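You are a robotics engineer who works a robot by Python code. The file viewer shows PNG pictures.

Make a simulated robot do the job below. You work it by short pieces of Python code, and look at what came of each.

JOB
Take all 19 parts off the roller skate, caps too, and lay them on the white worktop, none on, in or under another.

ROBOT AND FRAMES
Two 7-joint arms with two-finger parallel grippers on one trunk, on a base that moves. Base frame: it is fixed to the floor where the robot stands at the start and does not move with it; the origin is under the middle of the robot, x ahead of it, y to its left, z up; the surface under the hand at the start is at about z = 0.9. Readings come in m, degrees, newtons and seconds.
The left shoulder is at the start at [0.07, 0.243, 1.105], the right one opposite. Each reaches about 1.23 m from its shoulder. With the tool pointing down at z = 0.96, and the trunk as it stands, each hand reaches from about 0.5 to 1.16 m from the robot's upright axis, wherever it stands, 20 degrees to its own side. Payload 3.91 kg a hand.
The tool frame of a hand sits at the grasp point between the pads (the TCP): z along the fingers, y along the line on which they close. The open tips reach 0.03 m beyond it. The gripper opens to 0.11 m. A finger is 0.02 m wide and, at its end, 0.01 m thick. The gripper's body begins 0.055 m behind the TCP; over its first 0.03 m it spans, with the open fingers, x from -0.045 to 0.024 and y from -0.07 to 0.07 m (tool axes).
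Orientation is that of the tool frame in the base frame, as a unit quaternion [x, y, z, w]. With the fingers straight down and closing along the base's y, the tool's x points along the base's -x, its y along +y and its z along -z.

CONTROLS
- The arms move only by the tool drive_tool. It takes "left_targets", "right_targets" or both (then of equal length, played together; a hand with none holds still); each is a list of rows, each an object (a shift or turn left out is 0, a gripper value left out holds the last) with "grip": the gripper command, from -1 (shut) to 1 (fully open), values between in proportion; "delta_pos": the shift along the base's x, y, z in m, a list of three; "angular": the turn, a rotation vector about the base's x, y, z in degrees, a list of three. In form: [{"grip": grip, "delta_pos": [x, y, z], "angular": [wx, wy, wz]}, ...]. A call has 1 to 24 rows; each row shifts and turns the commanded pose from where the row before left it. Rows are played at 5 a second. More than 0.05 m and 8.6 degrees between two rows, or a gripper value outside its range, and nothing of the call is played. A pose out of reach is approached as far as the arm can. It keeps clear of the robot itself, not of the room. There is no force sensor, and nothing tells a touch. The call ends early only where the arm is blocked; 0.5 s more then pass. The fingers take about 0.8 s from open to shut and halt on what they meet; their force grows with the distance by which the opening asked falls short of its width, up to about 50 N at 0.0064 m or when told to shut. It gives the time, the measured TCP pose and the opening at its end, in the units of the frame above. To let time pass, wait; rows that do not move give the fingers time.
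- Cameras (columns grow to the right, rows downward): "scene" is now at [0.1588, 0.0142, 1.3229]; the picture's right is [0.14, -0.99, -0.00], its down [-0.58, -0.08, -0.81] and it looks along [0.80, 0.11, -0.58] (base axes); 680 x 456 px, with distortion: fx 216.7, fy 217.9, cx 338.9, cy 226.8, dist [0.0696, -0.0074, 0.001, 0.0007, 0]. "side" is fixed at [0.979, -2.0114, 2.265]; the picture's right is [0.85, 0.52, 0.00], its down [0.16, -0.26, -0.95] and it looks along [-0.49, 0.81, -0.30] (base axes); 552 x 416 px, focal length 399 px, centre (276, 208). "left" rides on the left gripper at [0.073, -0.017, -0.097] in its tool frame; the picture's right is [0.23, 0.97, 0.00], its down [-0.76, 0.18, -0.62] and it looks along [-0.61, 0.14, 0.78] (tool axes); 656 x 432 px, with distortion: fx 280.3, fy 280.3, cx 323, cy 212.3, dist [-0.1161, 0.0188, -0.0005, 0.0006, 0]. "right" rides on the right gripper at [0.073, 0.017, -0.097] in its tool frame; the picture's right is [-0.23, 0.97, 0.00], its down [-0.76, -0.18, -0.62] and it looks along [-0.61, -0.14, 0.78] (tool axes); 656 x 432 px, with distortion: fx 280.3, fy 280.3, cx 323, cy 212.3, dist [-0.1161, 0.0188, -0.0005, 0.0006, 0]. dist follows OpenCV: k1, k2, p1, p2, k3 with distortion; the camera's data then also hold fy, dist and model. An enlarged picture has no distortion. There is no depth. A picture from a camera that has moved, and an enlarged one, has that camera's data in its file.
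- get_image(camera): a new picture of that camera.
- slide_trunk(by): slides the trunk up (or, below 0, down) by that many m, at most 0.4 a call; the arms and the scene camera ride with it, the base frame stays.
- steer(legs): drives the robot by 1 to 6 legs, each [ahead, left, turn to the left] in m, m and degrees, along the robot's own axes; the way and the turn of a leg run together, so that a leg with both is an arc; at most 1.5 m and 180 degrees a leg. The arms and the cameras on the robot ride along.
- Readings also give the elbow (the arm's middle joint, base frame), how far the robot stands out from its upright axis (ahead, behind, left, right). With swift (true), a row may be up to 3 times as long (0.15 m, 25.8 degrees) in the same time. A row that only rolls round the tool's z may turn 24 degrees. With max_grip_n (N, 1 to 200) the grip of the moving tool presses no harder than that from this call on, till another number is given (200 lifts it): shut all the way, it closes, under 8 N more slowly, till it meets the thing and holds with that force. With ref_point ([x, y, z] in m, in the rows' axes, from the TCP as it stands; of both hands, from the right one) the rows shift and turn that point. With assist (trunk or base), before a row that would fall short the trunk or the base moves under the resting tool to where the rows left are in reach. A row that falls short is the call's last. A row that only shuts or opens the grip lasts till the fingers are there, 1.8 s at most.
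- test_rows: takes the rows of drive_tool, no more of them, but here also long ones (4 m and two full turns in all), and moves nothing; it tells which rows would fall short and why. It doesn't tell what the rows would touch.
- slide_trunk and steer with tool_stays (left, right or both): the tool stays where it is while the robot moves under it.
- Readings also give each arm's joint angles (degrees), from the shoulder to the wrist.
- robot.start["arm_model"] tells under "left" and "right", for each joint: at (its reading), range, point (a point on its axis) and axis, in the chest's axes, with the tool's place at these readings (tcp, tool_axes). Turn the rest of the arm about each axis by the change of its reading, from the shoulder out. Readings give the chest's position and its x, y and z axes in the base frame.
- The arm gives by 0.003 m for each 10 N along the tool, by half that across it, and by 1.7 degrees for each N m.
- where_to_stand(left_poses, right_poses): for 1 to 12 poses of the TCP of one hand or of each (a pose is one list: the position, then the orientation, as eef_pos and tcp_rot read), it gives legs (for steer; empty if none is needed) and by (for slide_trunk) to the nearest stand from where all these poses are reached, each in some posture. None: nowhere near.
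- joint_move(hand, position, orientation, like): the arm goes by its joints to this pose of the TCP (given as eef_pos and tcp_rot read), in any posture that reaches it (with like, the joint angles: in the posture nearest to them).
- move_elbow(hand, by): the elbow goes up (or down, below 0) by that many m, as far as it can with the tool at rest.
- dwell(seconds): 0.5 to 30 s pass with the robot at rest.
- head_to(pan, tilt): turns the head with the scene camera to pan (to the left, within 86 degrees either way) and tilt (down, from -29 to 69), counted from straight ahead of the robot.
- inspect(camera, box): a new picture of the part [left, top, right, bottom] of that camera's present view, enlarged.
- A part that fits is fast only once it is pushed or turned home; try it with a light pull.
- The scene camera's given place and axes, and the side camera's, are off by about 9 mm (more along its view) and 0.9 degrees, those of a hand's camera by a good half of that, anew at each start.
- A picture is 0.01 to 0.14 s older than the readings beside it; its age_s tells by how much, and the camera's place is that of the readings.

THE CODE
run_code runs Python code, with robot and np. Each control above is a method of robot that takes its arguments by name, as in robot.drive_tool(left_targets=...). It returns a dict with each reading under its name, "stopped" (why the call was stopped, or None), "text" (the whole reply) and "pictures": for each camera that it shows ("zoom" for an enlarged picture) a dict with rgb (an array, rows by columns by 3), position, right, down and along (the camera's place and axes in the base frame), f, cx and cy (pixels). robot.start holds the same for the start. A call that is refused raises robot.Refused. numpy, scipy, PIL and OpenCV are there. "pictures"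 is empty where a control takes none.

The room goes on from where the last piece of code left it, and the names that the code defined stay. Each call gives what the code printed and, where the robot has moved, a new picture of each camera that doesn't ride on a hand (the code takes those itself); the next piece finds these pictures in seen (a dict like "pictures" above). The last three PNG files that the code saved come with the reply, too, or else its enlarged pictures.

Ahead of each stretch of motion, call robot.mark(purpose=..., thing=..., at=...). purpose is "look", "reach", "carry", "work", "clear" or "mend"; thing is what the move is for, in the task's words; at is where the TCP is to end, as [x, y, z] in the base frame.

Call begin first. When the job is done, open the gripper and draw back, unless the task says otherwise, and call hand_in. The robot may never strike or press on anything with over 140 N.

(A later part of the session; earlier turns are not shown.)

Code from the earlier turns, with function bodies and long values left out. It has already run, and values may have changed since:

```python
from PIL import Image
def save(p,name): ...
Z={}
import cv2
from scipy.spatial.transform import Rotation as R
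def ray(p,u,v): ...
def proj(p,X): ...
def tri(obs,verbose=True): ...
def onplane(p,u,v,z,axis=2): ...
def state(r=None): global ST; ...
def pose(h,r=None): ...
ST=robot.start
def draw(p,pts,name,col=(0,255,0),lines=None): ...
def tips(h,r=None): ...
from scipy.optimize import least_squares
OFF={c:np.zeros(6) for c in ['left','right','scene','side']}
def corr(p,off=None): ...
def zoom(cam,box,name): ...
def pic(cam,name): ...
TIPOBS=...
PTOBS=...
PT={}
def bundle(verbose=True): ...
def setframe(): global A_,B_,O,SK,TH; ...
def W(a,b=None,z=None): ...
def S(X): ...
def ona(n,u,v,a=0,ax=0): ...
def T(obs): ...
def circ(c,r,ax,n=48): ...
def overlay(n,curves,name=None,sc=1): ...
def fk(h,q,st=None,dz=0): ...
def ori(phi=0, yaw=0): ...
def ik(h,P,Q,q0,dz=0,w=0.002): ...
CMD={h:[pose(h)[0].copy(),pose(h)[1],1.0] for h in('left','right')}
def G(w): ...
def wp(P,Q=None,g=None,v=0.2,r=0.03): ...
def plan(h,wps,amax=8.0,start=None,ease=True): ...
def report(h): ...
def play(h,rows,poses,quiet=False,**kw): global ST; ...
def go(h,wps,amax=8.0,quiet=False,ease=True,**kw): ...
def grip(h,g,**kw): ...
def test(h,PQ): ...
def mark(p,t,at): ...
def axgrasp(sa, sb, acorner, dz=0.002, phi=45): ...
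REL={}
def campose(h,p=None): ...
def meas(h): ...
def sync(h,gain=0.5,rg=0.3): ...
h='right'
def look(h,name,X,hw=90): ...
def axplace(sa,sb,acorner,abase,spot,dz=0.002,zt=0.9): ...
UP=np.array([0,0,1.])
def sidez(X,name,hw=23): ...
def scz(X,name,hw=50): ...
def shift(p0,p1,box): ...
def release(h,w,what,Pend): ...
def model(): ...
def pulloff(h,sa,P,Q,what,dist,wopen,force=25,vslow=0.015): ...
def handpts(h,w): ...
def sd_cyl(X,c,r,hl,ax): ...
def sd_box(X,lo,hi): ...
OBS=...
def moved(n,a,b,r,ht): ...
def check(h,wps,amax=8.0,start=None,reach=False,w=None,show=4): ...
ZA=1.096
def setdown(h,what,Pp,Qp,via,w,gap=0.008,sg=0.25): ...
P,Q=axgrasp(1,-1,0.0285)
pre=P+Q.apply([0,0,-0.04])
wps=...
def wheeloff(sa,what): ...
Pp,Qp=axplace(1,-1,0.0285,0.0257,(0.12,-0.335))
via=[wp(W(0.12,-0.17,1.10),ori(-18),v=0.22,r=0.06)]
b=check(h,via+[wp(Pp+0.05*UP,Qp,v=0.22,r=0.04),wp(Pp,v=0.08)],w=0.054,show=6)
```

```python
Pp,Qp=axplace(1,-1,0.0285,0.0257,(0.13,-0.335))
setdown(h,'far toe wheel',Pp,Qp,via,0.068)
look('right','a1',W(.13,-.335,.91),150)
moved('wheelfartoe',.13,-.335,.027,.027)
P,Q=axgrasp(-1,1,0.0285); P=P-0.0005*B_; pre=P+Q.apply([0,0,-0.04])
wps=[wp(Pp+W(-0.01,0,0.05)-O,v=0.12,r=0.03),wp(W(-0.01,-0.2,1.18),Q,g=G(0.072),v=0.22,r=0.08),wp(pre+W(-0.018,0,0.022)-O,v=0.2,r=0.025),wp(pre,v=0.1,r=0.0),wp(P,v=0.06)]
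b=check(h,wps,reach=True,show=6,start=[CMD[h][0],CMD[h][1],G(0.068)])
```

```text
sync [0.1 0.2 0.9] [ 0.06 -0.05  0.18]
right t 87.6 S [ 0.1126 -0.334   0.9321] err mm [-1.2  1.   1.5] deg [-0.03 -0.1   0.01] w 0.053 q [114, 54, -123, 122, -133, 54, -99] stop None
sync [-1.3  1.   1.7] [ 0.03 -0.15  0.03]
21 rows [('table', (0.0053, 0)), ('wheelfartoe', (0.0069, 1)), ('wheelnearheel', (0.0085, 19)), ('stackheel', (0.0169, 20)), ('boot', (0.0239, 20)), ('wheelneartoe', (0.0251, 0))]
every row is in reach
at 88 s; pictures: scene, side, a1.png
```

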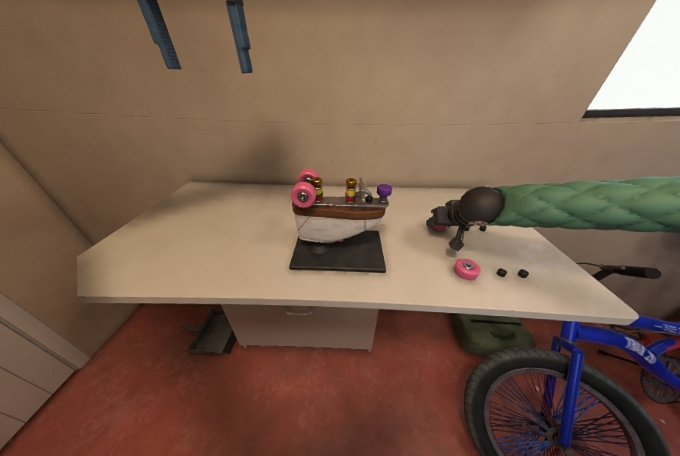

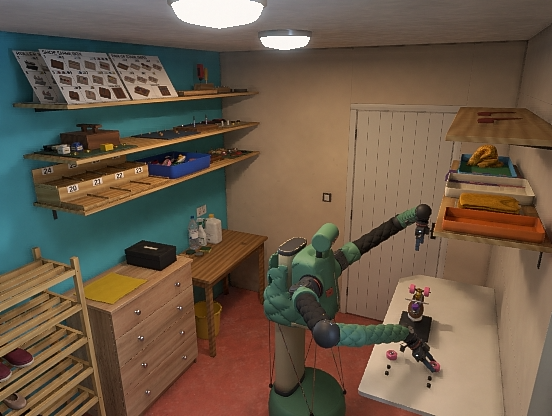

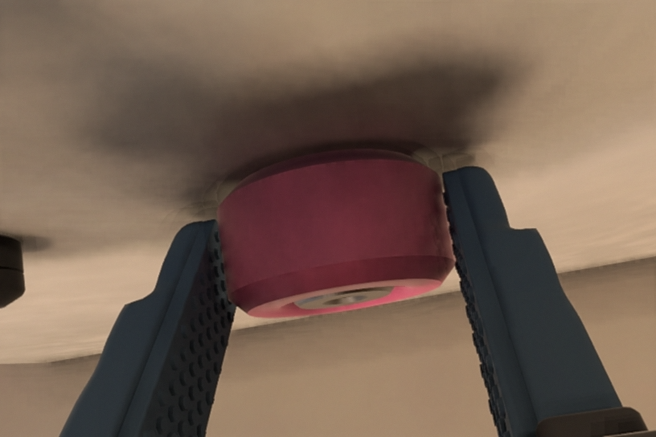

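```python
release(h,0.068,'far toe wheel',Pp+0.04*UP)
mark('reach','near heel wheel',P)
go(h,wps); sync(h,0.25)
look('right','a1',W(-0.04,0.066,ZA),150)
```

```text
right t 93.1 S [-0.0562  0.0649  1.1108] err mm [ 0.6 -0.6 -1.3] deg [-0.12 -0.11  0.02] w 0.0721 q [130, 13, -105, 127, -106, 76, -68] stop None
sync [-0.1 -0.4 -0.9] [-0.16 -0.13 -0.03]
at 93 s; pictures: scene, side, a1.png
```

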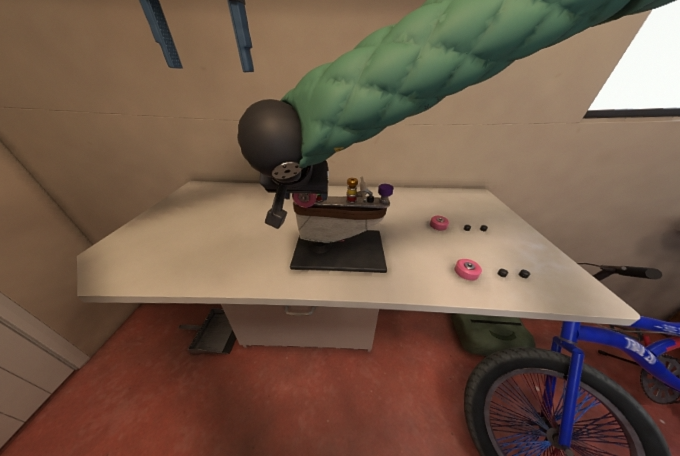

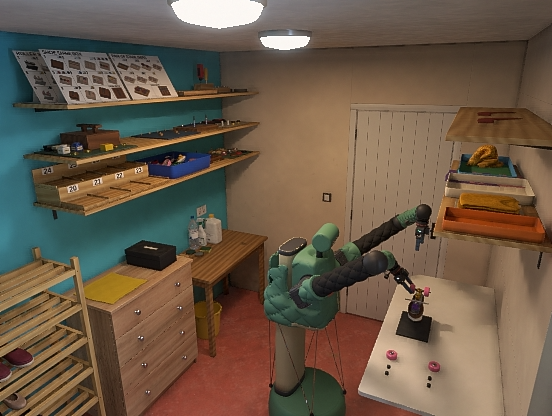

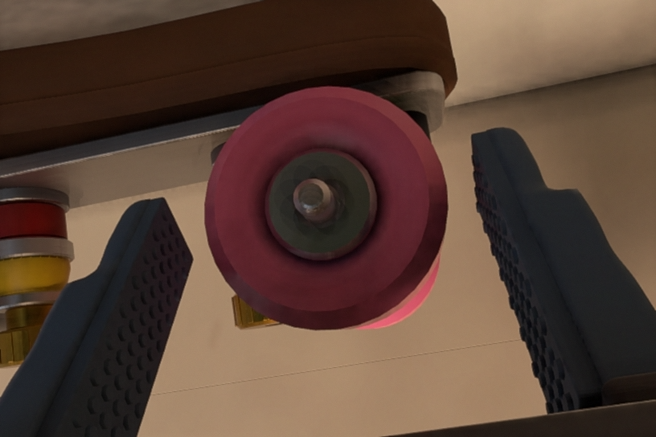

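```python
wheeloff(-1,'near heel wheel')
zoom('side',[385,270,445,325],'a3')
del OBS['wheelnearheel']
Pp,Qp=axplace(-1,1,0.0285,0.025,(-0.07,-0.245))
via=[wp(W(-0.12,-0.13,1.11),ori(0),v=0.22,r=0.06)]
b=check(h,via+[wp(Pp+0.05*UP,Qp,v=0.22,r=0.04),wp(Pp,v=0.08)],w=0.054,show=6)
assert min(v[0] for k,v in b.items() if k not in('table',))>0.012
setdown(h,'near heel wheel',Pp,Qp,via,0.068)
scz(W(-.07,-.245,.91),'a2',35)
moved('wheelnearheel',-.07,-.245,.027,.027)
P,Q=axgrasp(1,1,0.0285); P=P-0.0005*B_; pre=P+Q.apply([0,0,-0.04])
wps=[wp(Pp+W(0.01,0,0.05)-O,v=0.12,r=0.03),wp(W(0.12,-0.19,1.13),Q,g=G(0.072),v=0.22,r=0.08),wp(pre+W(0.022,0,0.018)-O,v=0.2,r=0.025),wp(pre,v=0.1,r=0.0),wp(P,v=0.06)]
b=check(h,wps,reach=True,show=6,start=[CMD[h][0],CMD[h][1],G(0.068)])
```

```text
right t 94.3 S [-0.0554  0.0661  1.111 ] err mm [ 1.4  0.7 -0.9] deg [0.2  0.17 0.01] w 0.0531 q [130, 13, -105, 126, -106, 76, -68] stop None
right t 96.6 S [-0.1039  0.0652  1.1113] err mm [ 0.9 -0.2 -0.6] deg [0.2  0.17 0.01] w 0.0531 q [132, 13, -103, 131, -104, 78, -64] stop None
16 rows [('stop', (-0.0067, 9)), ('boot', (-0.0018, 9)), ('table', (0.0035, 15)), ('axleheel', (0.0183, 0)), ('wheelneartoe', (0.0245, 15)), ('axletoe', (0.0272, 7))]
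Traceback (most recent call last):
  File "code41", line 8, in <module>
    assert min(v[0] for k,v in b.items() if k not in('table',))>0.012
           ^^^^^^^^^^^^^^^^^^^^^^^^^^^^^^^^^^^^^^^^^^^^^^^^^^^^^^^^^^
AssertionError
at 97 s; pictures: scene, side, a3.png
```

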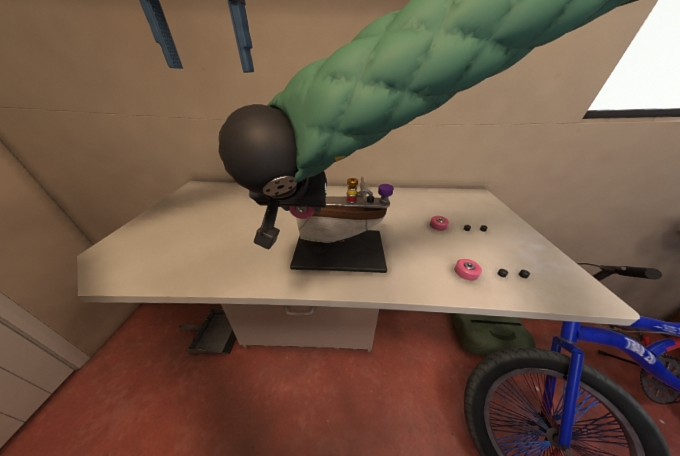

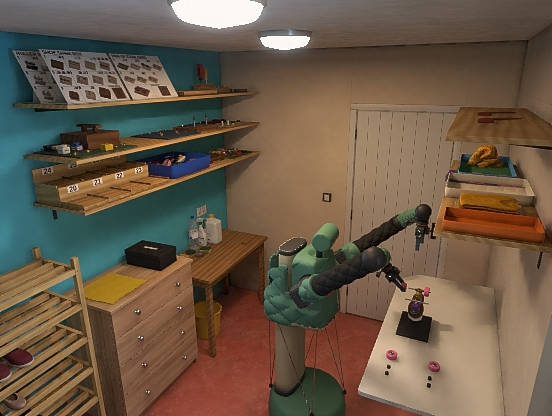

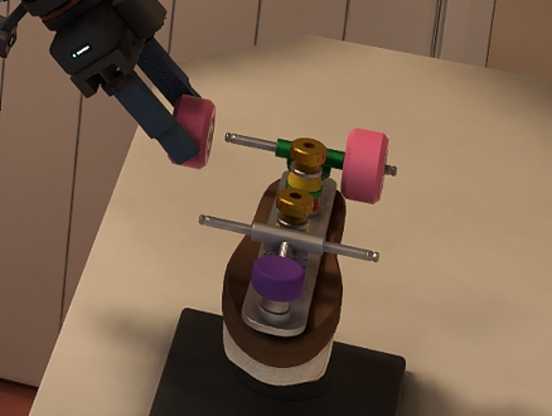

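```python
via=[wp(W(-0.12,-0.255,1.11),ori(-8),v=0.22,r=0.07)]
b=check(h,via+[wp(Pp+0.05*UP,Qp,v=0.22,r=0.04),wp(Pp,v=0.08)],w=0.054,show=6)
assert min(v[0] for k,v in b.items() if k not in('table',))>0.012
setdown(h,'near heel wheel',Pp,Qp,via,0.068)
scz(W(-.07,-.245,.91),'a2',35)
moved('wheelnearheel',-.07,-.245,.027,.027)
P,Q=axgrasp(1,1,0.0285); P=P-0.0005*B_; pre=P+Q.apply([0,0,-0.04])
wps=[wp(Pp+W(0.01,0,0.05)-O,v=0.12,r=0.03),wp(W(0.12,-0.2,1.13),Q,g=G(0.072),v=0.22,r=0.08),wp(pre+W(0.022,0,0.018)-O,v=0.2,r=0.025),wp(pre,v=0.1,r=0.0),wp(P,v=0.06)]
b=check(h,wps,reach=True,show=6,start=[CMD[h][0],CMD[h][1],G(0.068)])
```

```text
17 rows [('table', (0.0035, 16)), ('axleheel', (0.0172, 0)), ('axletoe', (0.0241, 2)), ('wheelneartoe', (0.0245, 16)), ('stop', (0.0381, 12)), ('boot', (0.04, 16))]
sync [-0.7 -0.3  0.4] [ 0.18  0.03 -0.04]
right t 101.4 S [-0.0521 -0.2457  0.9311] err mm [ 1.8 -0.7 -0.2] deg [ 0.17  0.1  -0.01] w 0.0531 q [106, 41, -114, 109, -45, 98, -124] stop None
sync [ 1.6 -0.4  1.2] [ 0.08  0.08 -0.01]
20 rows [('table', (0.0059, 0)), ('wheelnearheel', (0.007, 1)), ('wheelfarheel', (0.0085, 18)), ('stackheel', (0.0169, 19)), ('wheelneartoe', (0.019, 0)), ('boot', (0.0239, 19))]
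every row is in reach
at 101 s; pictures: scene, side, a2.png
```

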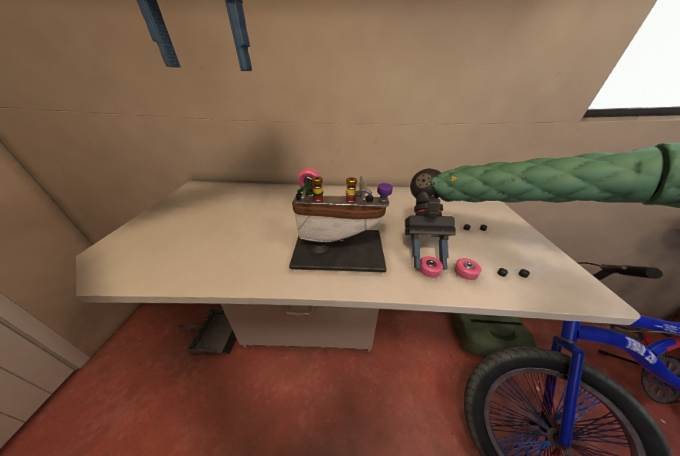

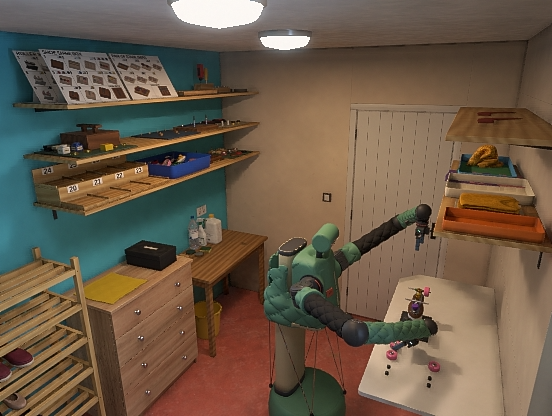

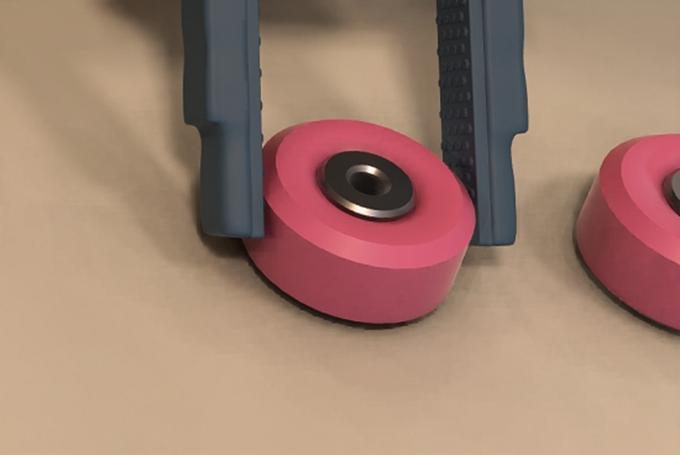

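```python
release(h,0.068,'near heel wheel',Pp+0.04*UP)
mark('reach','far heel wheel',P)
go(h,wps); sync(h,0.25)
look('right','a1',W(0.03,0.066,ZA),150)
```

```text
right t 106.3 S [0.0581 0.0664 1.1111] err mm [ 1.3  0.9 -1. ] deg [0.13 0.32 0.02] w 0.0723 q [114, 6, -109, 78, -24, 104, -119] stop None
sync [ 0.8  1.  -0.9] [ 0.08  0.27 -0.05]
at 106 s; pictures: scene, side, a1.png
```

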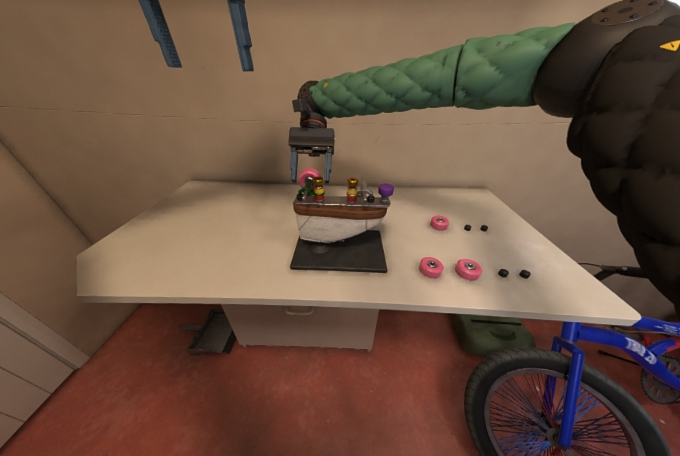

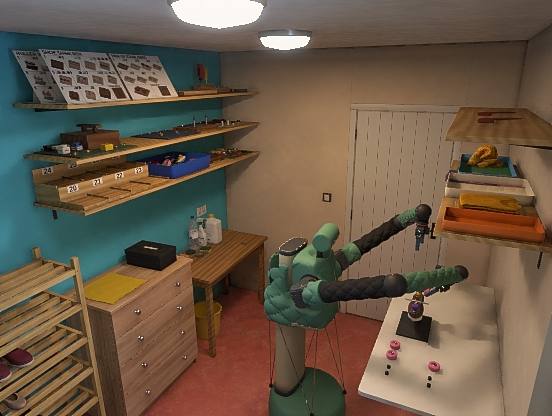

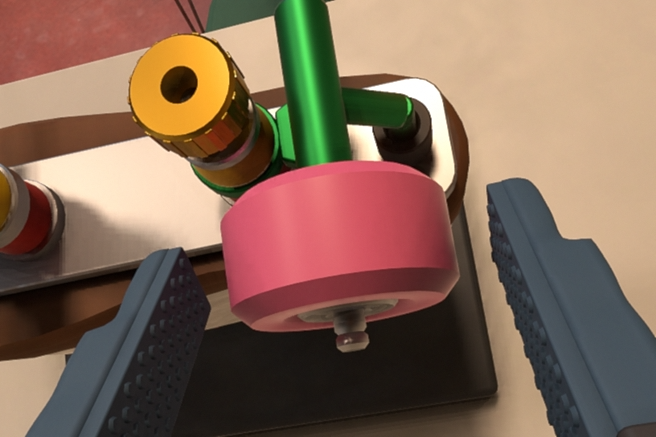

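```python
Z['b4']=Z['a1']; PTOBS['hn'].append(('b4',179,85))
wheeloff(1,'far heel wheel')
del OBS['wheelfarheel']
Pp,Qp=axplace(1,1,0.0285,0.0245,(0.13,-0.245))
via=[wp(W(0.125,-0.255,1.11),ori(8),v=0.22,r=0.07)]
b=check(h,via+[wp(Pp+0.05*UP,Qp,v=0.22,r=0.04),wp(Pp,v=0.08)],w=0.054,show=6)
assert min(v[0] for k,v in b.items() if k not in('table',))>0.012
setdown(h,'far heel wheel',Pp,Qp,via,0.068)
moved('wheelfarheel',.13,-.245,.027,.027)
look('right','a1',W(.13,-.245,.91),150)
scz(W(0,-.08,1.085),'c1',35);scz(W(0,.06,1.085),'c2',35)
```

```text
right t 107.7 S [0.0577 0.0666 1.1102] err mm [ 0.7  0.9 -1.7] deg [-0.05  0.14 -0.03] w 0.0535 q [114, 6, -109, 78, -24, 104, -119] stop None
right t 109.6 S [0.1056 0.065  1.1113] err mm [ 0.7 -0.8 -0.6] deg [-0.06  0.04 -0.02] w 0.0529 q [113, 4, -109, 69, -26, 108, -122] stop None
17 rows [('table', (0.004, 16)), ('axleheel', (0.0177, 0)), ('wheelnearheel', (0.0238, 16)), ('wheelfartoe', (0.0246, 16)), ('axletoe', (0.0256, 2)), ('boot', (0.04, 14))]
sync [ 0.1 -1.9  1.9] [-0.02  0.11 -0.25]
right t 114.3 S [ 0.1128 -0.2451  0.9326] err mm [-1.1 -0.1  0.8] deg [-0.13 -0.1  -0.16] w 0.0529 q [116, 43, -125, 123, -133, 58, -88] stop None
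sync [-1.7  0.1  1.3] [-0.06 -0.14 -0.2 ]
at 114 s; pictures: scene, side, a1.png, c1.png, c2.png
```

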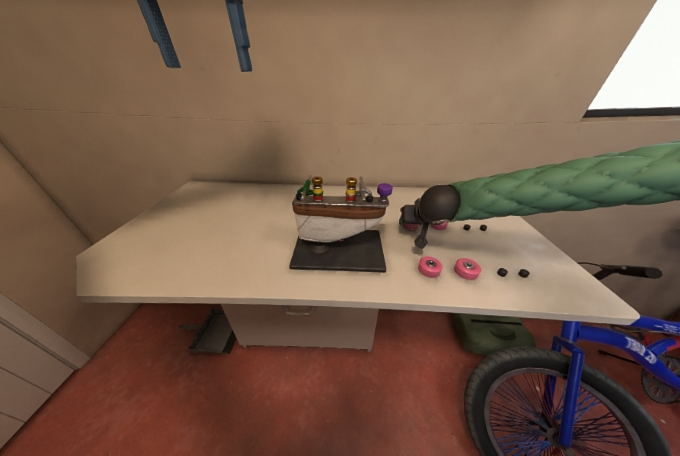

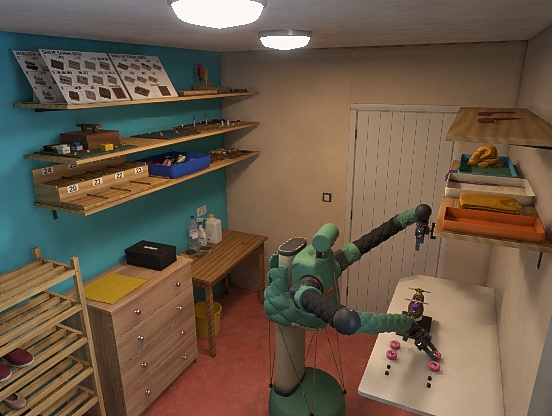

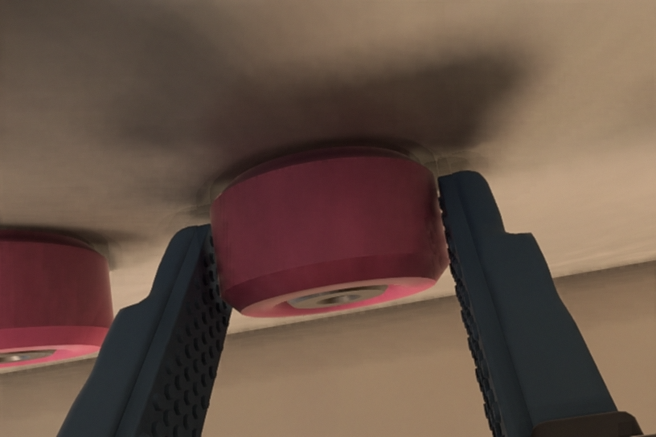

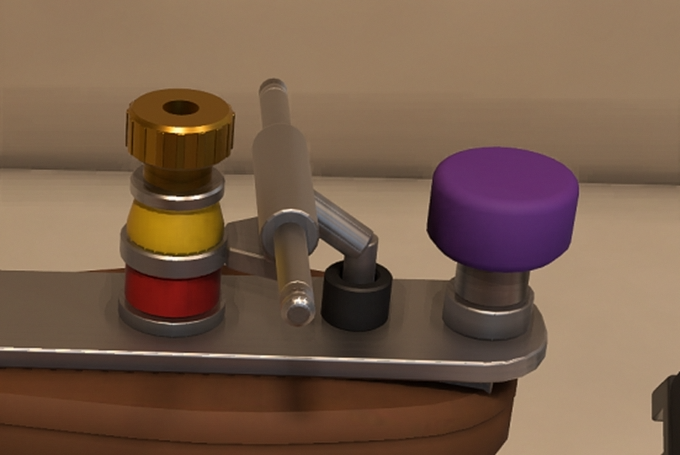

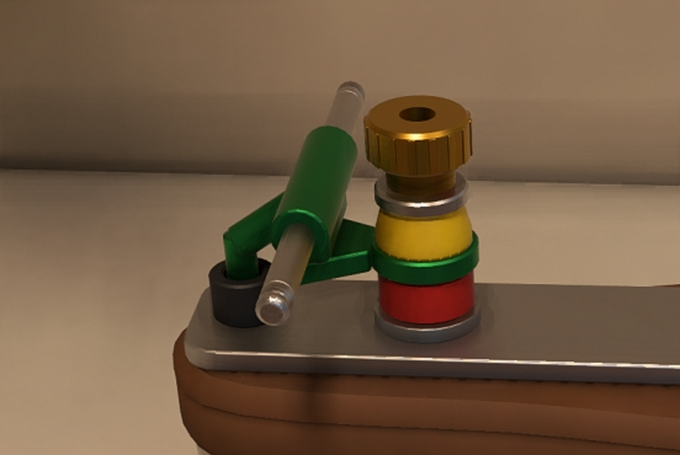

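```python
bundle(False); setframe(); print(O,TH)
print('nut hole',ona('c1',181,107),ona('c2',417,114))
for nm,uv in [('stop top L',(432,180)),('stop top R',(579,183)),('botL',(427,228)),('botR',(573,238)),('stemL',(455,285)),('stemR',(529,285)),('boss top L',(445,296)),('boss bot L',(444,316)),
 ('pivot bend top',(375,238)),('pivot out',(378,250)),('cup top R',(392,277)),('cup top L',(322,275)),('cup bot',(388,313)),('arm top',(318,192)),
 ('nut top',(127,107)),('nut top R',(234,107)),('knurl bot',(126,146)),('neck',(143,175)),('washer top',(131,180)),('washer bot',(131,192)),('yel top',(134,202)),('yel bot',(127,232)),('ring top',(121,235)),('ring bot',(121,257)),('red',(126,270)),('red bot',(126,295)),('seat top',(119,300)),('seat bot',(119,313))]:
    print(nm,ona('c1',*uv))
print(ona('c1',298,309,-0.061),ona('c1',272,84,0.061),ona('c1',291,231,-0.025),ona('c1',262,231,-0.025),ona('c1',320,231,-0.025))
print('stop top',S(T([('b1',86,203),('zs2',465,216),('zl3',216,236),('zr',104,183),('c1',505,177)])))
```

```text
left [-3.5  1.5 -8.1] [ 0.14 -0.22  0.34] sd [0.4 0.5 0.7] [0.17 0.14 0.1 ]
right [ 1.8 -5.   6.9] [ 0.12  0.24 -0.26] sd [0.4 0.5 0.6] [0.18 0.14 0.08]
scene [ 0.9 -2.6  7.3] [-0.02  0.48 -0.43] sd [1.5 2.1 1.3] [0.28 0.13 0.09]
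side [-0.2  1.4 -0.3] [-0.54 -0.04  0.18] sd [5.3 5.3 5.5] [0.21 0.16 0.49]
finger [0.0097 0.0007 0.03  ] cost 27.468196019258663
hn [0.6295 0.1255 1.1163] [0.5 0.3 0.4]
tn [0.638  0.046  1.1156] [0.6 0.4 0.5]
nhc [0.559  0.1442 1.0961] [0.7 0.4 0.5]
ntc [0.5715 0.0137 1.0967] [0.9 0.5 0.6]
[0.6337 0.0857 0.    ] 6.043952625339706
nut hole [ 0.     -0.0401  1.1157] [0.     0.0399 1.1159]
stop top L [ 0.     -0.1015  1.0983]
stop top R [ 0.     -0.1369  1.0984]
botL [ 0.     -0.1017  1.0856]
botR [ 0.     -0.1377  1.0837]
stemL [ 0.     -0.1104  1.0701]
stemR [ 0.     -0.1287  1.0705]
boss top L [ 0.     -0.1083  1.0669]
boss bot L [ 0.     -0.1087  1.0613]
pivot bend top [ 0.     -0.0893  1.0825]
pivot out [ 0.     -0.0904  1.0793]
cup top R [ 0.     -0.0946  1.0719]
cup top L [ 0.     -0.0772  1.072 ]
cup bot [ 0.     -0.0946  1.0618]
arm top [ 0.     -0.0743  1.0945]
nut top [ 0.     -0.0273  1.1154]
nut top R [ 0.     -0.0527  1.116 ]
knurl bot [ 0.     -0.0274  1.1055]
neck [ 0.     -0.0317  1.098 ]
washer top [ 0.     -0.0289  1.0966]
washer bot [ 0.     -0.029   1.0934]
yel top [ 0.     -0.0298  1.0908]
yel bot [ 0.     -0.0283  1.0827]
ring top [ 0.     -0.0269  1.0818]
ring bot [ 0.     -0.027   1.0758]
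red [ 0.     -0.0284  1.0722]
red bot [ 0.     -0.0286  1.0652]
seat top [ 0.     -0.0269  1.0637]
seat bot [ 0.    -0.027  1.06 ]
[-0.061  -0.0655  1.0956] [ 0.061  -0.0664  1.0964] [-0.025  -0.0661  1.0964] [-0.025  -0.0594  1.0962] [-0.025  -0.0728  1.0966]
[ 0.6456 -0.0333  1.0993] res mm [np.float64(1.6), np.float64(1.8), np.float64(1.0), np.float64(2.2), np.float64(0.9)]
stop top [-0.0007 -0.1196  1.0993]
at 114 s; pictures: none, as the robot has not moved
```

```python
def setframe(th=5.7):
    global O,A_,B_,TH,SK
    O=(PT['hn']+PT['tn'])/2; O[2]=0; TH=th
    A_=np.array([np.cos(np.radians(th)),np.sin(np.radians(th)),0]);B_=np.array([-A_[1],A_[0],0]); SK=np.stack([A_,B_,[0,0,1]],1)
setframe(); print([ (n,S(PT[n])) for n in PT])
for sb,nm in((1,'heel'),(-1,'toe')):
    OBS['pivot'+nm]=('c',[0,sb*.086,1.0715],.005,.0115,2); OBS['arm'+nm]=('b',[-.004,min(sb*.07,sb*.082),1.08],[.004,max(sb*.07,sb*.082),1.092])
release(h,0.068,'far heel wheel',Pp+0.04*UP)
Q=ori(0,-90); P=W(0,-0.1197,1.088+0.03); pre=P+0.03*UP
wps=[wp(Pp+W(-0.005,0,0.05)-O,v=0.12,r=0.03),wp(W(0.06,-0.22,1.16),ori(10,-60),g=G(0.054),v=0.22,r=0.08),wp(pre+0.025*UP,Q,v=0.2,r=0.025),wp(pre,v=0.08,r=0.0)]
b=check(h,wps,reach=True,show=6)
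assert min(v[0] for k,v in b.items() if k not in('table',))>0.005
mark('reach','toe stop',P)
go(h,wps); sync(h,0.25)
look('right','a1',W(0,-0.12,1.095),110);overlay('a1',model()[-2:])
```

```text
[('hn', array([-0.0002,  0.04  ,  1.1163])), ('tn', array([ 0.0002, -0.04  ,  1.1156])), ('nhc', array([-0.0685,  0.0656,  1.0961])), ('ntc', array([-0.0691, -0.0655,  1.0967]))]
18 rows [('table', (0.0065, 0)), ('wheelfarheel', (0.0066, 0)), ('stop', (0.0152, 6)), ('wheelfartoe', (0.0186, 0)), ('wheelnearheel', (0.0264, 0)), ('boot', (0.03, 5))]
every row is in reach
right t 119.3 S [-0.0009 -0.1183  1.1475] err mm [-0.9  1.4 -0.5] deg [-0.41 -0.06  0.14] w 0.0541 q [131, 31, -112, 112, -57, 80, -25] stop None
sync [-1.2  1.8  0.1] [-0.34 -0.03  0.08]
at 119 s; pictures: scene, side, a1.png, a1_o.png
```

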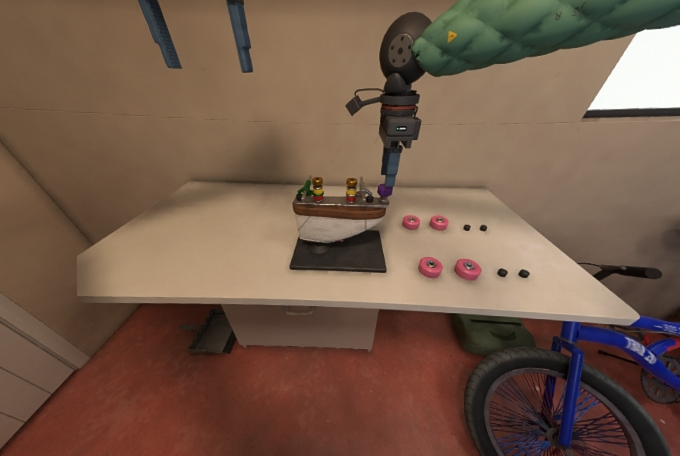

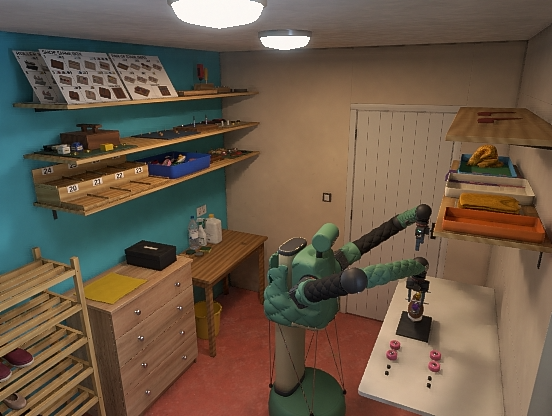

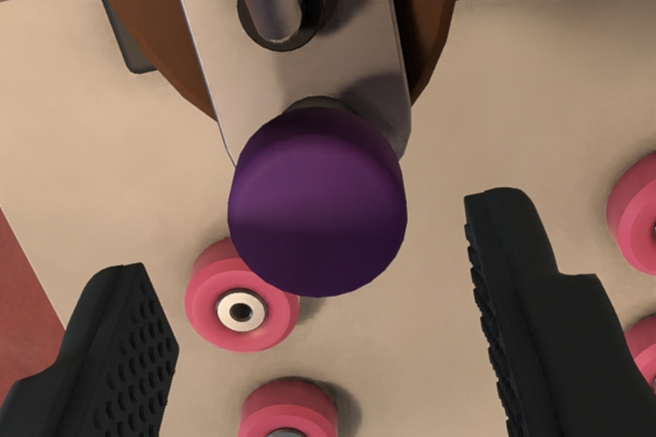

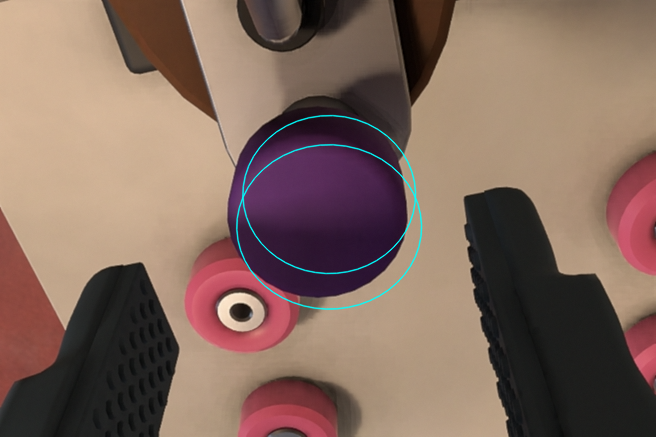

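```python
def cmdpic(h,n):
    # the same picture, its pose taken from the commanded tool pose (free of reading noise)
    p=dict(Z[n]); Pc,Qc=campose(h,p); d=CMD[h][0]-Pc; p['position']=p['position']+d; Z[n+'c']=p; return n+'c'
n=cmdpic(h,'a1')
c=S(onplane(corr(n),318,215,1.098)); print(c)
P=W(c[0],c[1],1.088+0.03)
go(h,[wp(P,Q,G(0.05),v=0.06)])
grip(h,-1,max_grip_n=20)
mark('work','toe stop',P+0.04*UP)
s0=zoom('side',[385,270,445,325],'a3')
go(h,[wp(P+0.006*UP,v=0.012)],ease=False); sync(h,0,0)
zoom('side',[385,270,445,325],'a3');scz(W(0,-.1,1.085),'a2',35);look('right','a1',W(0,-0.12,1.095),110)
```

```text
[ 0.0001 -0.1173  1.098 ]
right t 121.0 S [ 0.0006 -0.1161  1.1157] err mm [ 0.5  1.2 -2.3] deg [-0.16  0.01  0.21] w 0.0495 q [130, 30, -113, 113, -59, 77, -24] stop None
right t 122.2 S [ 0.0003 -0.1164  1.116 ] err mm [ 0.2  0.9 -2. ] deg [-0.25 -0.23  0.14] w 0.0333 q [130, 31, -113, 113, -60, 77, -24] stop None
right t 123.0 S [ 0.0004 -0.1165  1.116 ] err mm [ 0.3  0.9 -8. ] deg [-0.33 -0.15  0.21] w 0.0333 q [130, 31, -113, 113, -59, 77, -24] stop None
sync [ 0.4  1.6 -6.7] [-0.36 -0.16  0.21]
at 123 s; pictures: scene, side, a3.png, a2.png, a1.png
```

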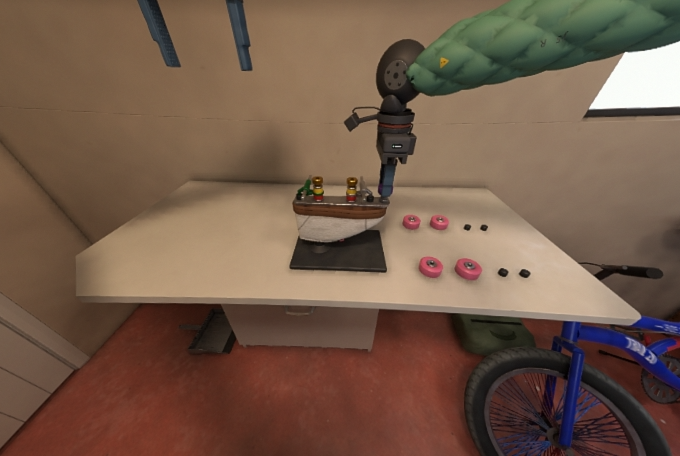

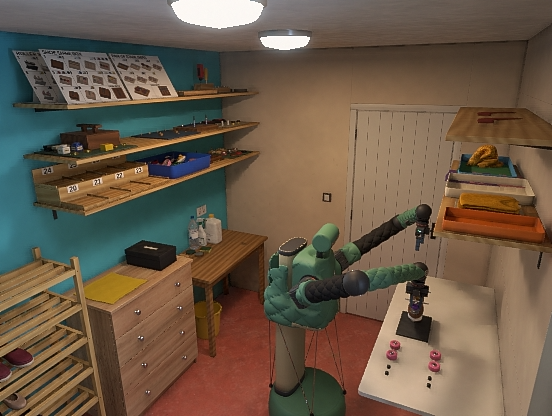

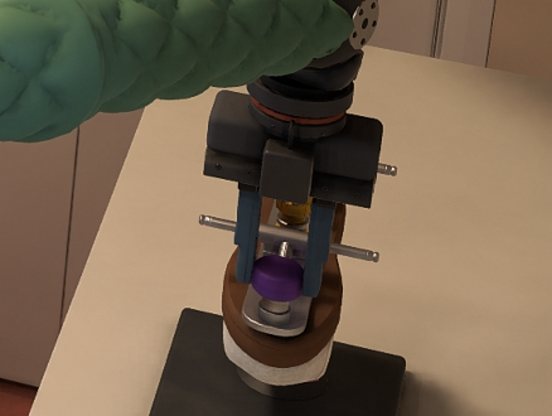

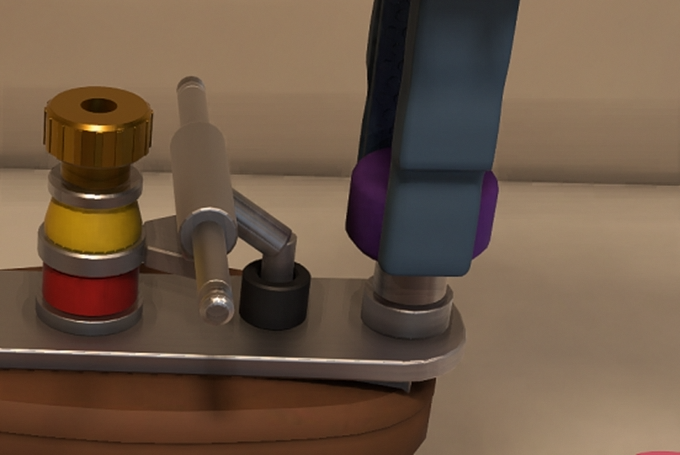

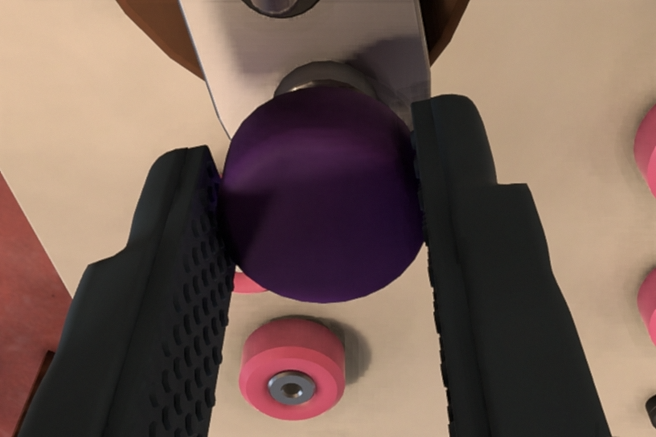

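```python
def hsvmask(p,lo,hi,seed=None,close=5):
    hsv=cv2.cvtColor(cv2.GaussianBlur(p['rgb'],(3,3),0),cv2.COLOR_RGB2HSV); m=cv2.inRange(hsv,np.array(lo),np.array(hi))
    m=cv2.morphologyEx(m,cv2.MORPH_CLOSE,np.ones((close,close),np.uint8)); m=cv2.morphologyEx(m,cv2.MORPH_OPEN,np.ones((3,3),np.uint8))
    nl,lab,stt,_=cv2.connectedComponentsWithStats(m)
    k=lab[seed[1],seed[0]] if seed else 1+np.argmax(stt[1:,4])
    return (lab==k).astype(np.uint8)
def fitcyl(n,m,c0,prof,free_r=True):
    p=corr(n); ys,xs=np.nonzero(m); pts=np.stack([xs,ys],1)
    t=np.linspace(0,2*np.pi,36,endpoint=False); D=np.stack([np.cos(t),np.sin(t)],1); sup=(pts@D.T).max(0)+0.5
    def res(x):
        uv=np.concatenate([proj(p,circ([x[0],x[1],z],r+x[2],'z',90)) for r,z in prof]); return (uv@D.T).max(0)-sup
    s=least_squares(res,[c0[0],c0[1],0],x_scale=0.001,loss='soft_l1'); print(n,s.x,'rms',np.sqrt(np.mean(s.fun**2)).round(2)); return s.x
prof=[(0.0155,1.099),(0.0175,1.097),(0.0175,1.086),(0.0155,1.084)]
for n in('a1c','a1','a2','c1','b1'):
    m=hsvmask(Z[n],(125,100,10),(155,255,255)); fitcyl(n,m,(0,-.12),prof)
print(S(campose('right',Z['a1'])[0]),S(CMD[h][0]))
```

```text
a1c [-0.0009 -0.1196 -0.0006] rms 3.84
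a1 [-0.0014 -0.1186  0.0003] rms 6.66
a2 [ 0.0033 -0.1086 -0.01  ] rms 12.02
c1 [ 0.0015 -0.1196  0.0004] rms 3.98
b1 [-0.0014 -0.1205 -0.0002] rms 6.97
[ 0.0006 -0.1149  1.1185] [ 0.0001 -0.1173  1.124 ]
at 123 s; pictures: none, as the robot has not moved
```

```python
ims=[]
for n in('a1c','a1'):
    m=hsvmask(Z[n],(120,60,5),(160,255,255)); x=fitcyl(n,m,(0,-.12),prof)
    im=np.clip(Z[n]['rgb'].astype(float)*1.8,0,255).astype(np.uint8); cs,_=cv2.findContours(m,cv2.RETR_EXTERNAL,cv2.CHAIN_APPROX_NONE); cv2.drawContours(im,cs,-1,(255,255,0),1)
    for r,z in prof:
        cv2.polylines(im,[np.round(proj(corr(n),circ([x[0],x[1],z],r+x[2],'z'))*16).astype(np.int32)],False,(0,255,255),1,cv2.LINE_AA,4)
    Pc,Qc=campose(h,Z[n]); w=Z[n]['st'][h+'_gripper_width']/2+0.0007
    for u,v in proj(corr(n),Pc+Qc.apply([[sx*.0097,sy*w,.03] for sx in(-1,1) for sy in(-1,1)])): cv2.circle(im,(int(u),int(v)),3,(0,255,0),1)
    Image.fromarray(im).save('m_'+n+'.png')
```

```text
a1c [-0.0006 -0.1191 -0.0002] rms 1.14
a1 [-0.0025 -0.1183  0.0015] rms 3.8
at 123 s; pictures: m_a1c.png, m_a1.png
```

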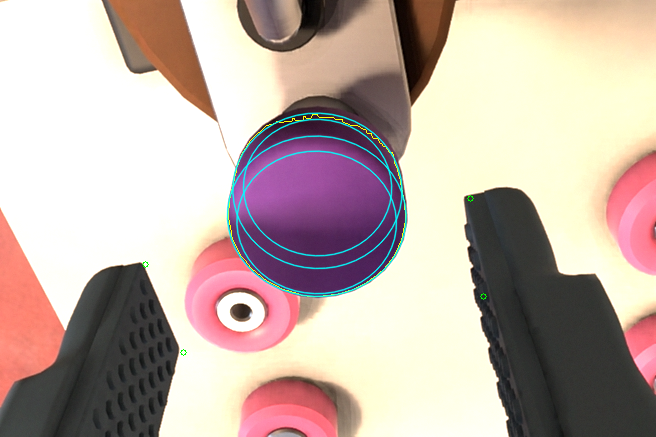

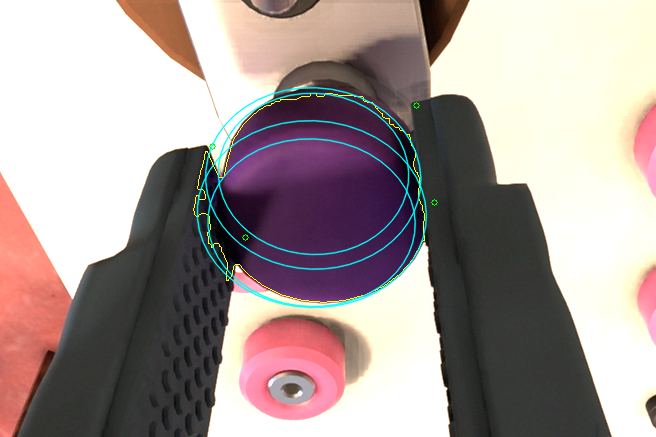

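```python
for h_,s in(('left',1),('right',-1)):
    al=np.array([-0.6072,s*0.1408,0.782]);al/=np.linalg.norm(al); rt=np.array([s*0.2258,0.9742,0]);rt-=al*(rt@al);rt/=np.linalg.norm(rt)
    REL[h_]=(np.array([0.073,-s*0.017,-0.097]),R.from_matrix(np.stack([rt,np.cross(al,rt),al],1)))
_pose=pose
src=open(__file__).read() if False else None
def bundle(verbose=False):
    cams=list(OFF); names=list(PTOBS)
    x0=np.concatenate([OFF[c] for c in cams]+[[0.0095,0.0005,0.03]]+[PT.get(n,None) if n in PT else tri([(corr(a),u,v) for a,u,v in PTOBS[n]],False) for n in names])
    TP={(n,h):(campose(h,Z[n]) if Z[n]['cam']==h else pose(h,Z[n]['st'])) for n,h,*_ in TIPOBS}
    def res(x,det=False):
        off={c:x[6*i:6*i+6] for i,c in enumerate(cams)}; wt,e,zt=x[24:27]; out=[];D=[]
        for c in cams:
            s=np.array([.003,.003,.006]) if c in('left','right') else np.array([.005,.005,.009])
            a=np.radians(0.3 if c in('left','right') else 0.55)
            out+=list(off[c][:3]/s)+list(off[c][3:]/a)
        out+=[(wt-0.0097)/0.0005,(e-0.0005)/0.0005,(zt-0.03)/0.0005]
        def one(n,X,u,v,tag):
            q=corr(n,off); d=np.linalg.norm(X-q['position']); er=proj(q,X)[0]-[u,v]
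            sig=np.hypot(1.5,q['f']/d*(0.00015 if tag[0]=='tip' and tag[1]==q['cam'] else np.hypot(0.0009,d*0.0015)))
            D.append((n,tag,(er/q['f']*d*1000).round(1))); return list(er/sig)
        for n,h,sx,sy,u,v in TIPOBS:
            P,Q=TP[n,h]
            out+=one(n,P+Q.apply([sx*wt,sy*(Z[n]['st'][h+'_gripper_width']/2+e),zt]),u,v,('tip',h))
        for i,nm in enumerate(names):
            for n,u,v in PTOBS[nm]: out+=one(n,x[27+3*i:30+3*i],u,v,('pt',nm))
        return D if det else np.array(out)
    s=least_squares(res,x0,x_scale=0.001)
    x=s.x; C=np.linalg.inv(s.jac.T@s.jac); sd=np.sqrt(np.diag(C))
    for i,c in enumerate(cams):
        OFF[c]=x[6*i:6*i+6]; print(c,(OFF[c][:3]*1000).round(1),np.degrees(OFF[c][3:]).round(2))
    print('finger',x[24:27],'cost',s.cost)
    for i,n in enumerate(names):
        PT[n]=x[27+3*i:30+3*i]; print(n,S(PT[n]),(sd[27+3*i:30+3*i]*1000).round(1))
    if verbose:
        for d in res(x,True): print(d)
Z['b5']=Z['m5']=dict(Z['a1c']); 
TIPOBS+=[('b5','right',1,-1,141,263),('b5','right',-1,-1,179,349),('b5','right',1,1,465,196),('b4','right',1,-1,181,248),('b4','right',-1,-1,211,311),('b4','right',1,1,487,184)]
bundle()
def turn(h,axisP,deg,dz=0,step=8,g=None,**kw):
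    P0,Q0,g0=CMD[h]; k=int(np.ceil(abs(deg)/step)); rows=[];poses=[];pp,qq=P0,Q0
    for i in range(1,k+1):
        Rz=R.from_euler('z',deg*i/k,degrees=True); c=np.array([axisP[0],axisP[1],P0[2]]); P=c+Rz.apply(P0-c)+UP*dz*i/k; Q=Rz*Q0
        gg=g0 if g is None else g
        rows.append(dict(grip=gg,delta_pos=(P-pp).tolist(),angular=np.degrees((Q*qq.inv()).as_rotvec()).tolist()));poses.append([P,Q,gg]);pp,qq=P,Q
    play(h,rows,poses,**kw)
AX=W(0.0001,-0.1195,0)
turn(h,AX,25,dz=-0.004,step=5,max_grip_n=30); sync(h,0,0)
scz(W(0,-.1,1.085),'a2',35);look('right','a1',W(0,-0.12,1.095),110)
```

```text
left [-2.9 -0.5 -8.8] [-0.11 -0.15  0.23]
right [ 3.4 -4.2  5.7] [ 0.25  0.02 -0.22]
scene [-1.2 -1.7  8.1] [ 0.13  0.63 -0.3 ]
side [-0.1  1.1 -0.6] [-0.52 -0.04  0.19]
finger [0.0097 0.0008 0.03  ] cost 18.098053489651104
hn [-0.0002  0.0409  1.1168] [0.6 0.5 0.6]
tn [ 0.0002 -0.0389  1.116 ] [0.7 0.5 0.7]
nhc [-0.0691  0.0667  1.0967] [0.8 0.6 0.7]
ntc [-0.0691 -0.0646  1.0969] [1.1 0.7 0.9]
right t 124.4 S [-0.0006 -0.1165  1.118 ] err mm [ 0.2  1.1 -2. ] deg [-0.29 -0.21 -0.35] w 0.033 q [127, 32, -109, 113, -62, 80, -47] stop None
sync [ 0.3  1.4 -1.5] [-0.3  -0.24 -0.34]
at 124 s; pictures: scene, side, a2.png, a1.png
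```

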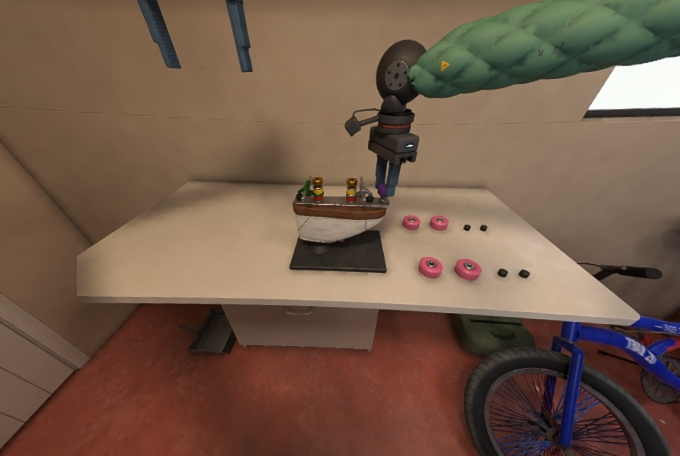

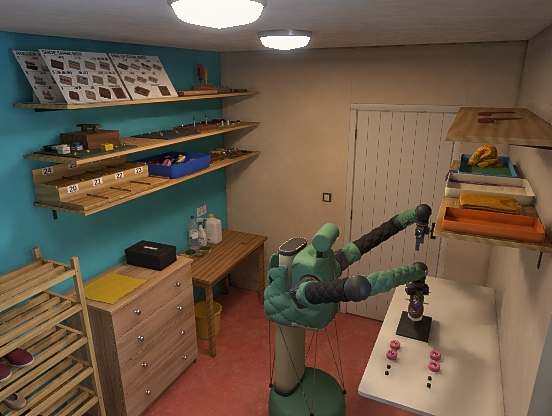

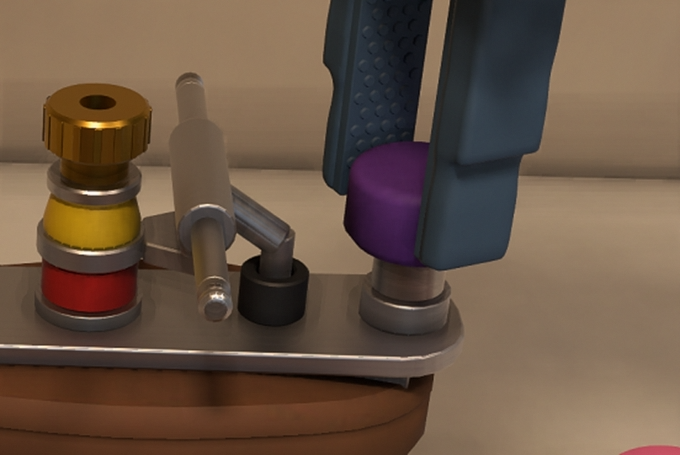

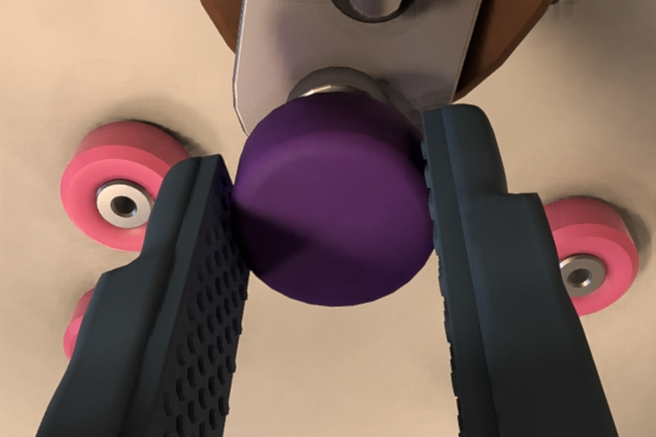

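```python
Z['t0']=Z['a2']
turn(h,AX,110,dz=0.002,step=12); sync(h,0,0)
print([l for l in ST['text'].split('\n') if 'allow' in l])
scz(W(0,-.1,1.085),'a2',35);look('right','a1',W(0,-0.12,1.095),110)
```

```text
right t 126.7 S [-0.001  -0.1197  1.1189] err mm [ 0.4  1.3 -3.1] deg [ 0.33 -0.25 -0.03] w 0.033 q [115, 35, -95, 114, -68, 90, -152] stop None
sync [ 0.3  1.6 -3.3] [ 0.25 -0.23 -0.12]
["right joints allow a turn about the tool's z of: [350.0, -20.0]"]
at 127 s; pictures: scene, side, a2.png, a1.png
```

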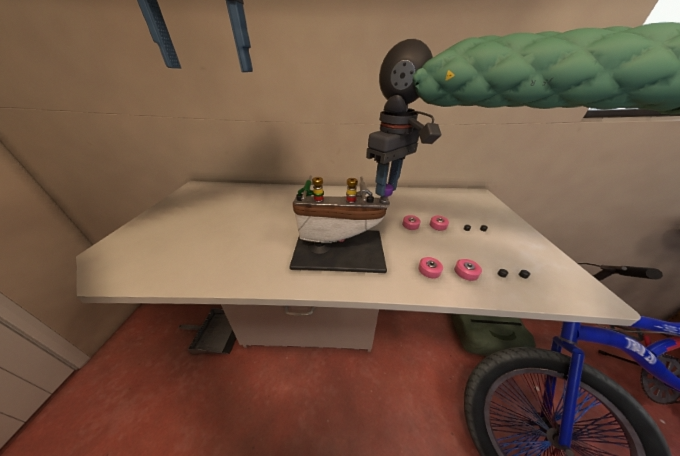

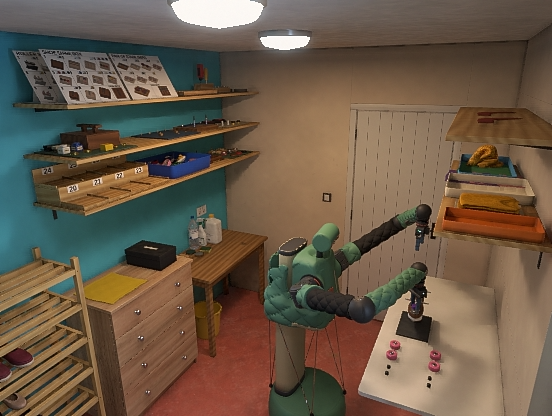

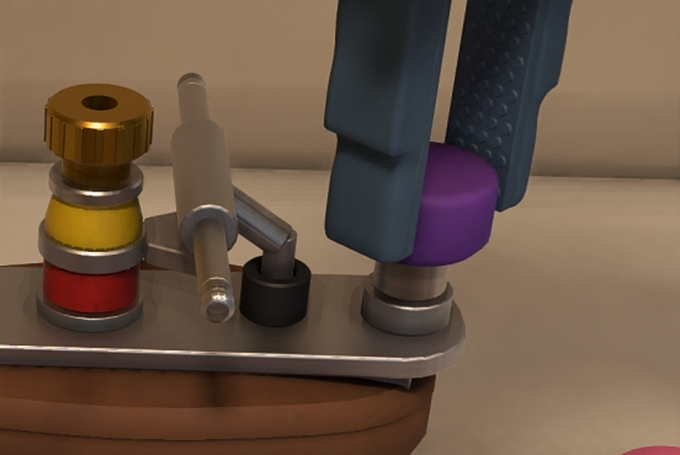

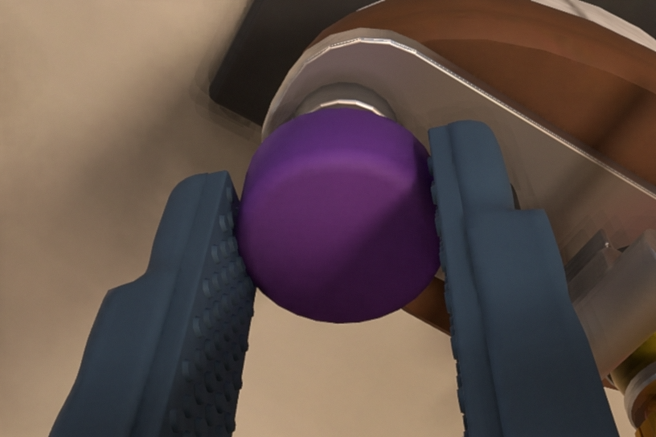

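```python
def rect(n,b0,b1,z0,z1,a=0,res=0.0001,fix=None):
    p=corr(n); bb,zz=np.meshgrid(np.arange(b1,b0,-res),np.arange(z1,z0,-res))
    uv=proj(p,W(np.stack([np.full(bb.size,a),bb.ravel(),zz.ravel()],1))).astype(np.float32)
    return cv2.remap(p['rgb'],uv[:,0].reshape(bb.shape),uv[:,1].reshape(bb.shape),cv2.INTER_CUBIC)
ims=[rect(n,-0.142,-0.098,1.045,1.11) for n in('c1','t0','a2')]
ref=cv2.cvtColor(ims[0],cv2.COLOR_RGB2GRAY)[440:600,60:400]
out=[]
for im in ims:
    m=cv2.matchTemplate(cv2.cvtColor(im,cv2.COLOR_RGB2GRAY),ref,cv2.TM_CCOEFF_NORMED);_,mx,_,(u,v)=cv2.minMaxLoc(m);print(u,v,mx)
    out.append(cv2.warpAffine(im,np.float32([[1,0,60-u],[0,1,440-v]]),im.shape[1::-1]))
o=np.clip(np.concatenate(out,1)*1.7,0,255).astype(np.uint8)
for v in range(0,650,50): o[v,::4]=(0,255,255)
Image.fromarray(o).save('cmp.png')
```

```text
60 440 0.9999997615814209
59 442 0.9172965288162231
59 440 0.8945162892341614
at 127 s; pictures: cmp.png
```

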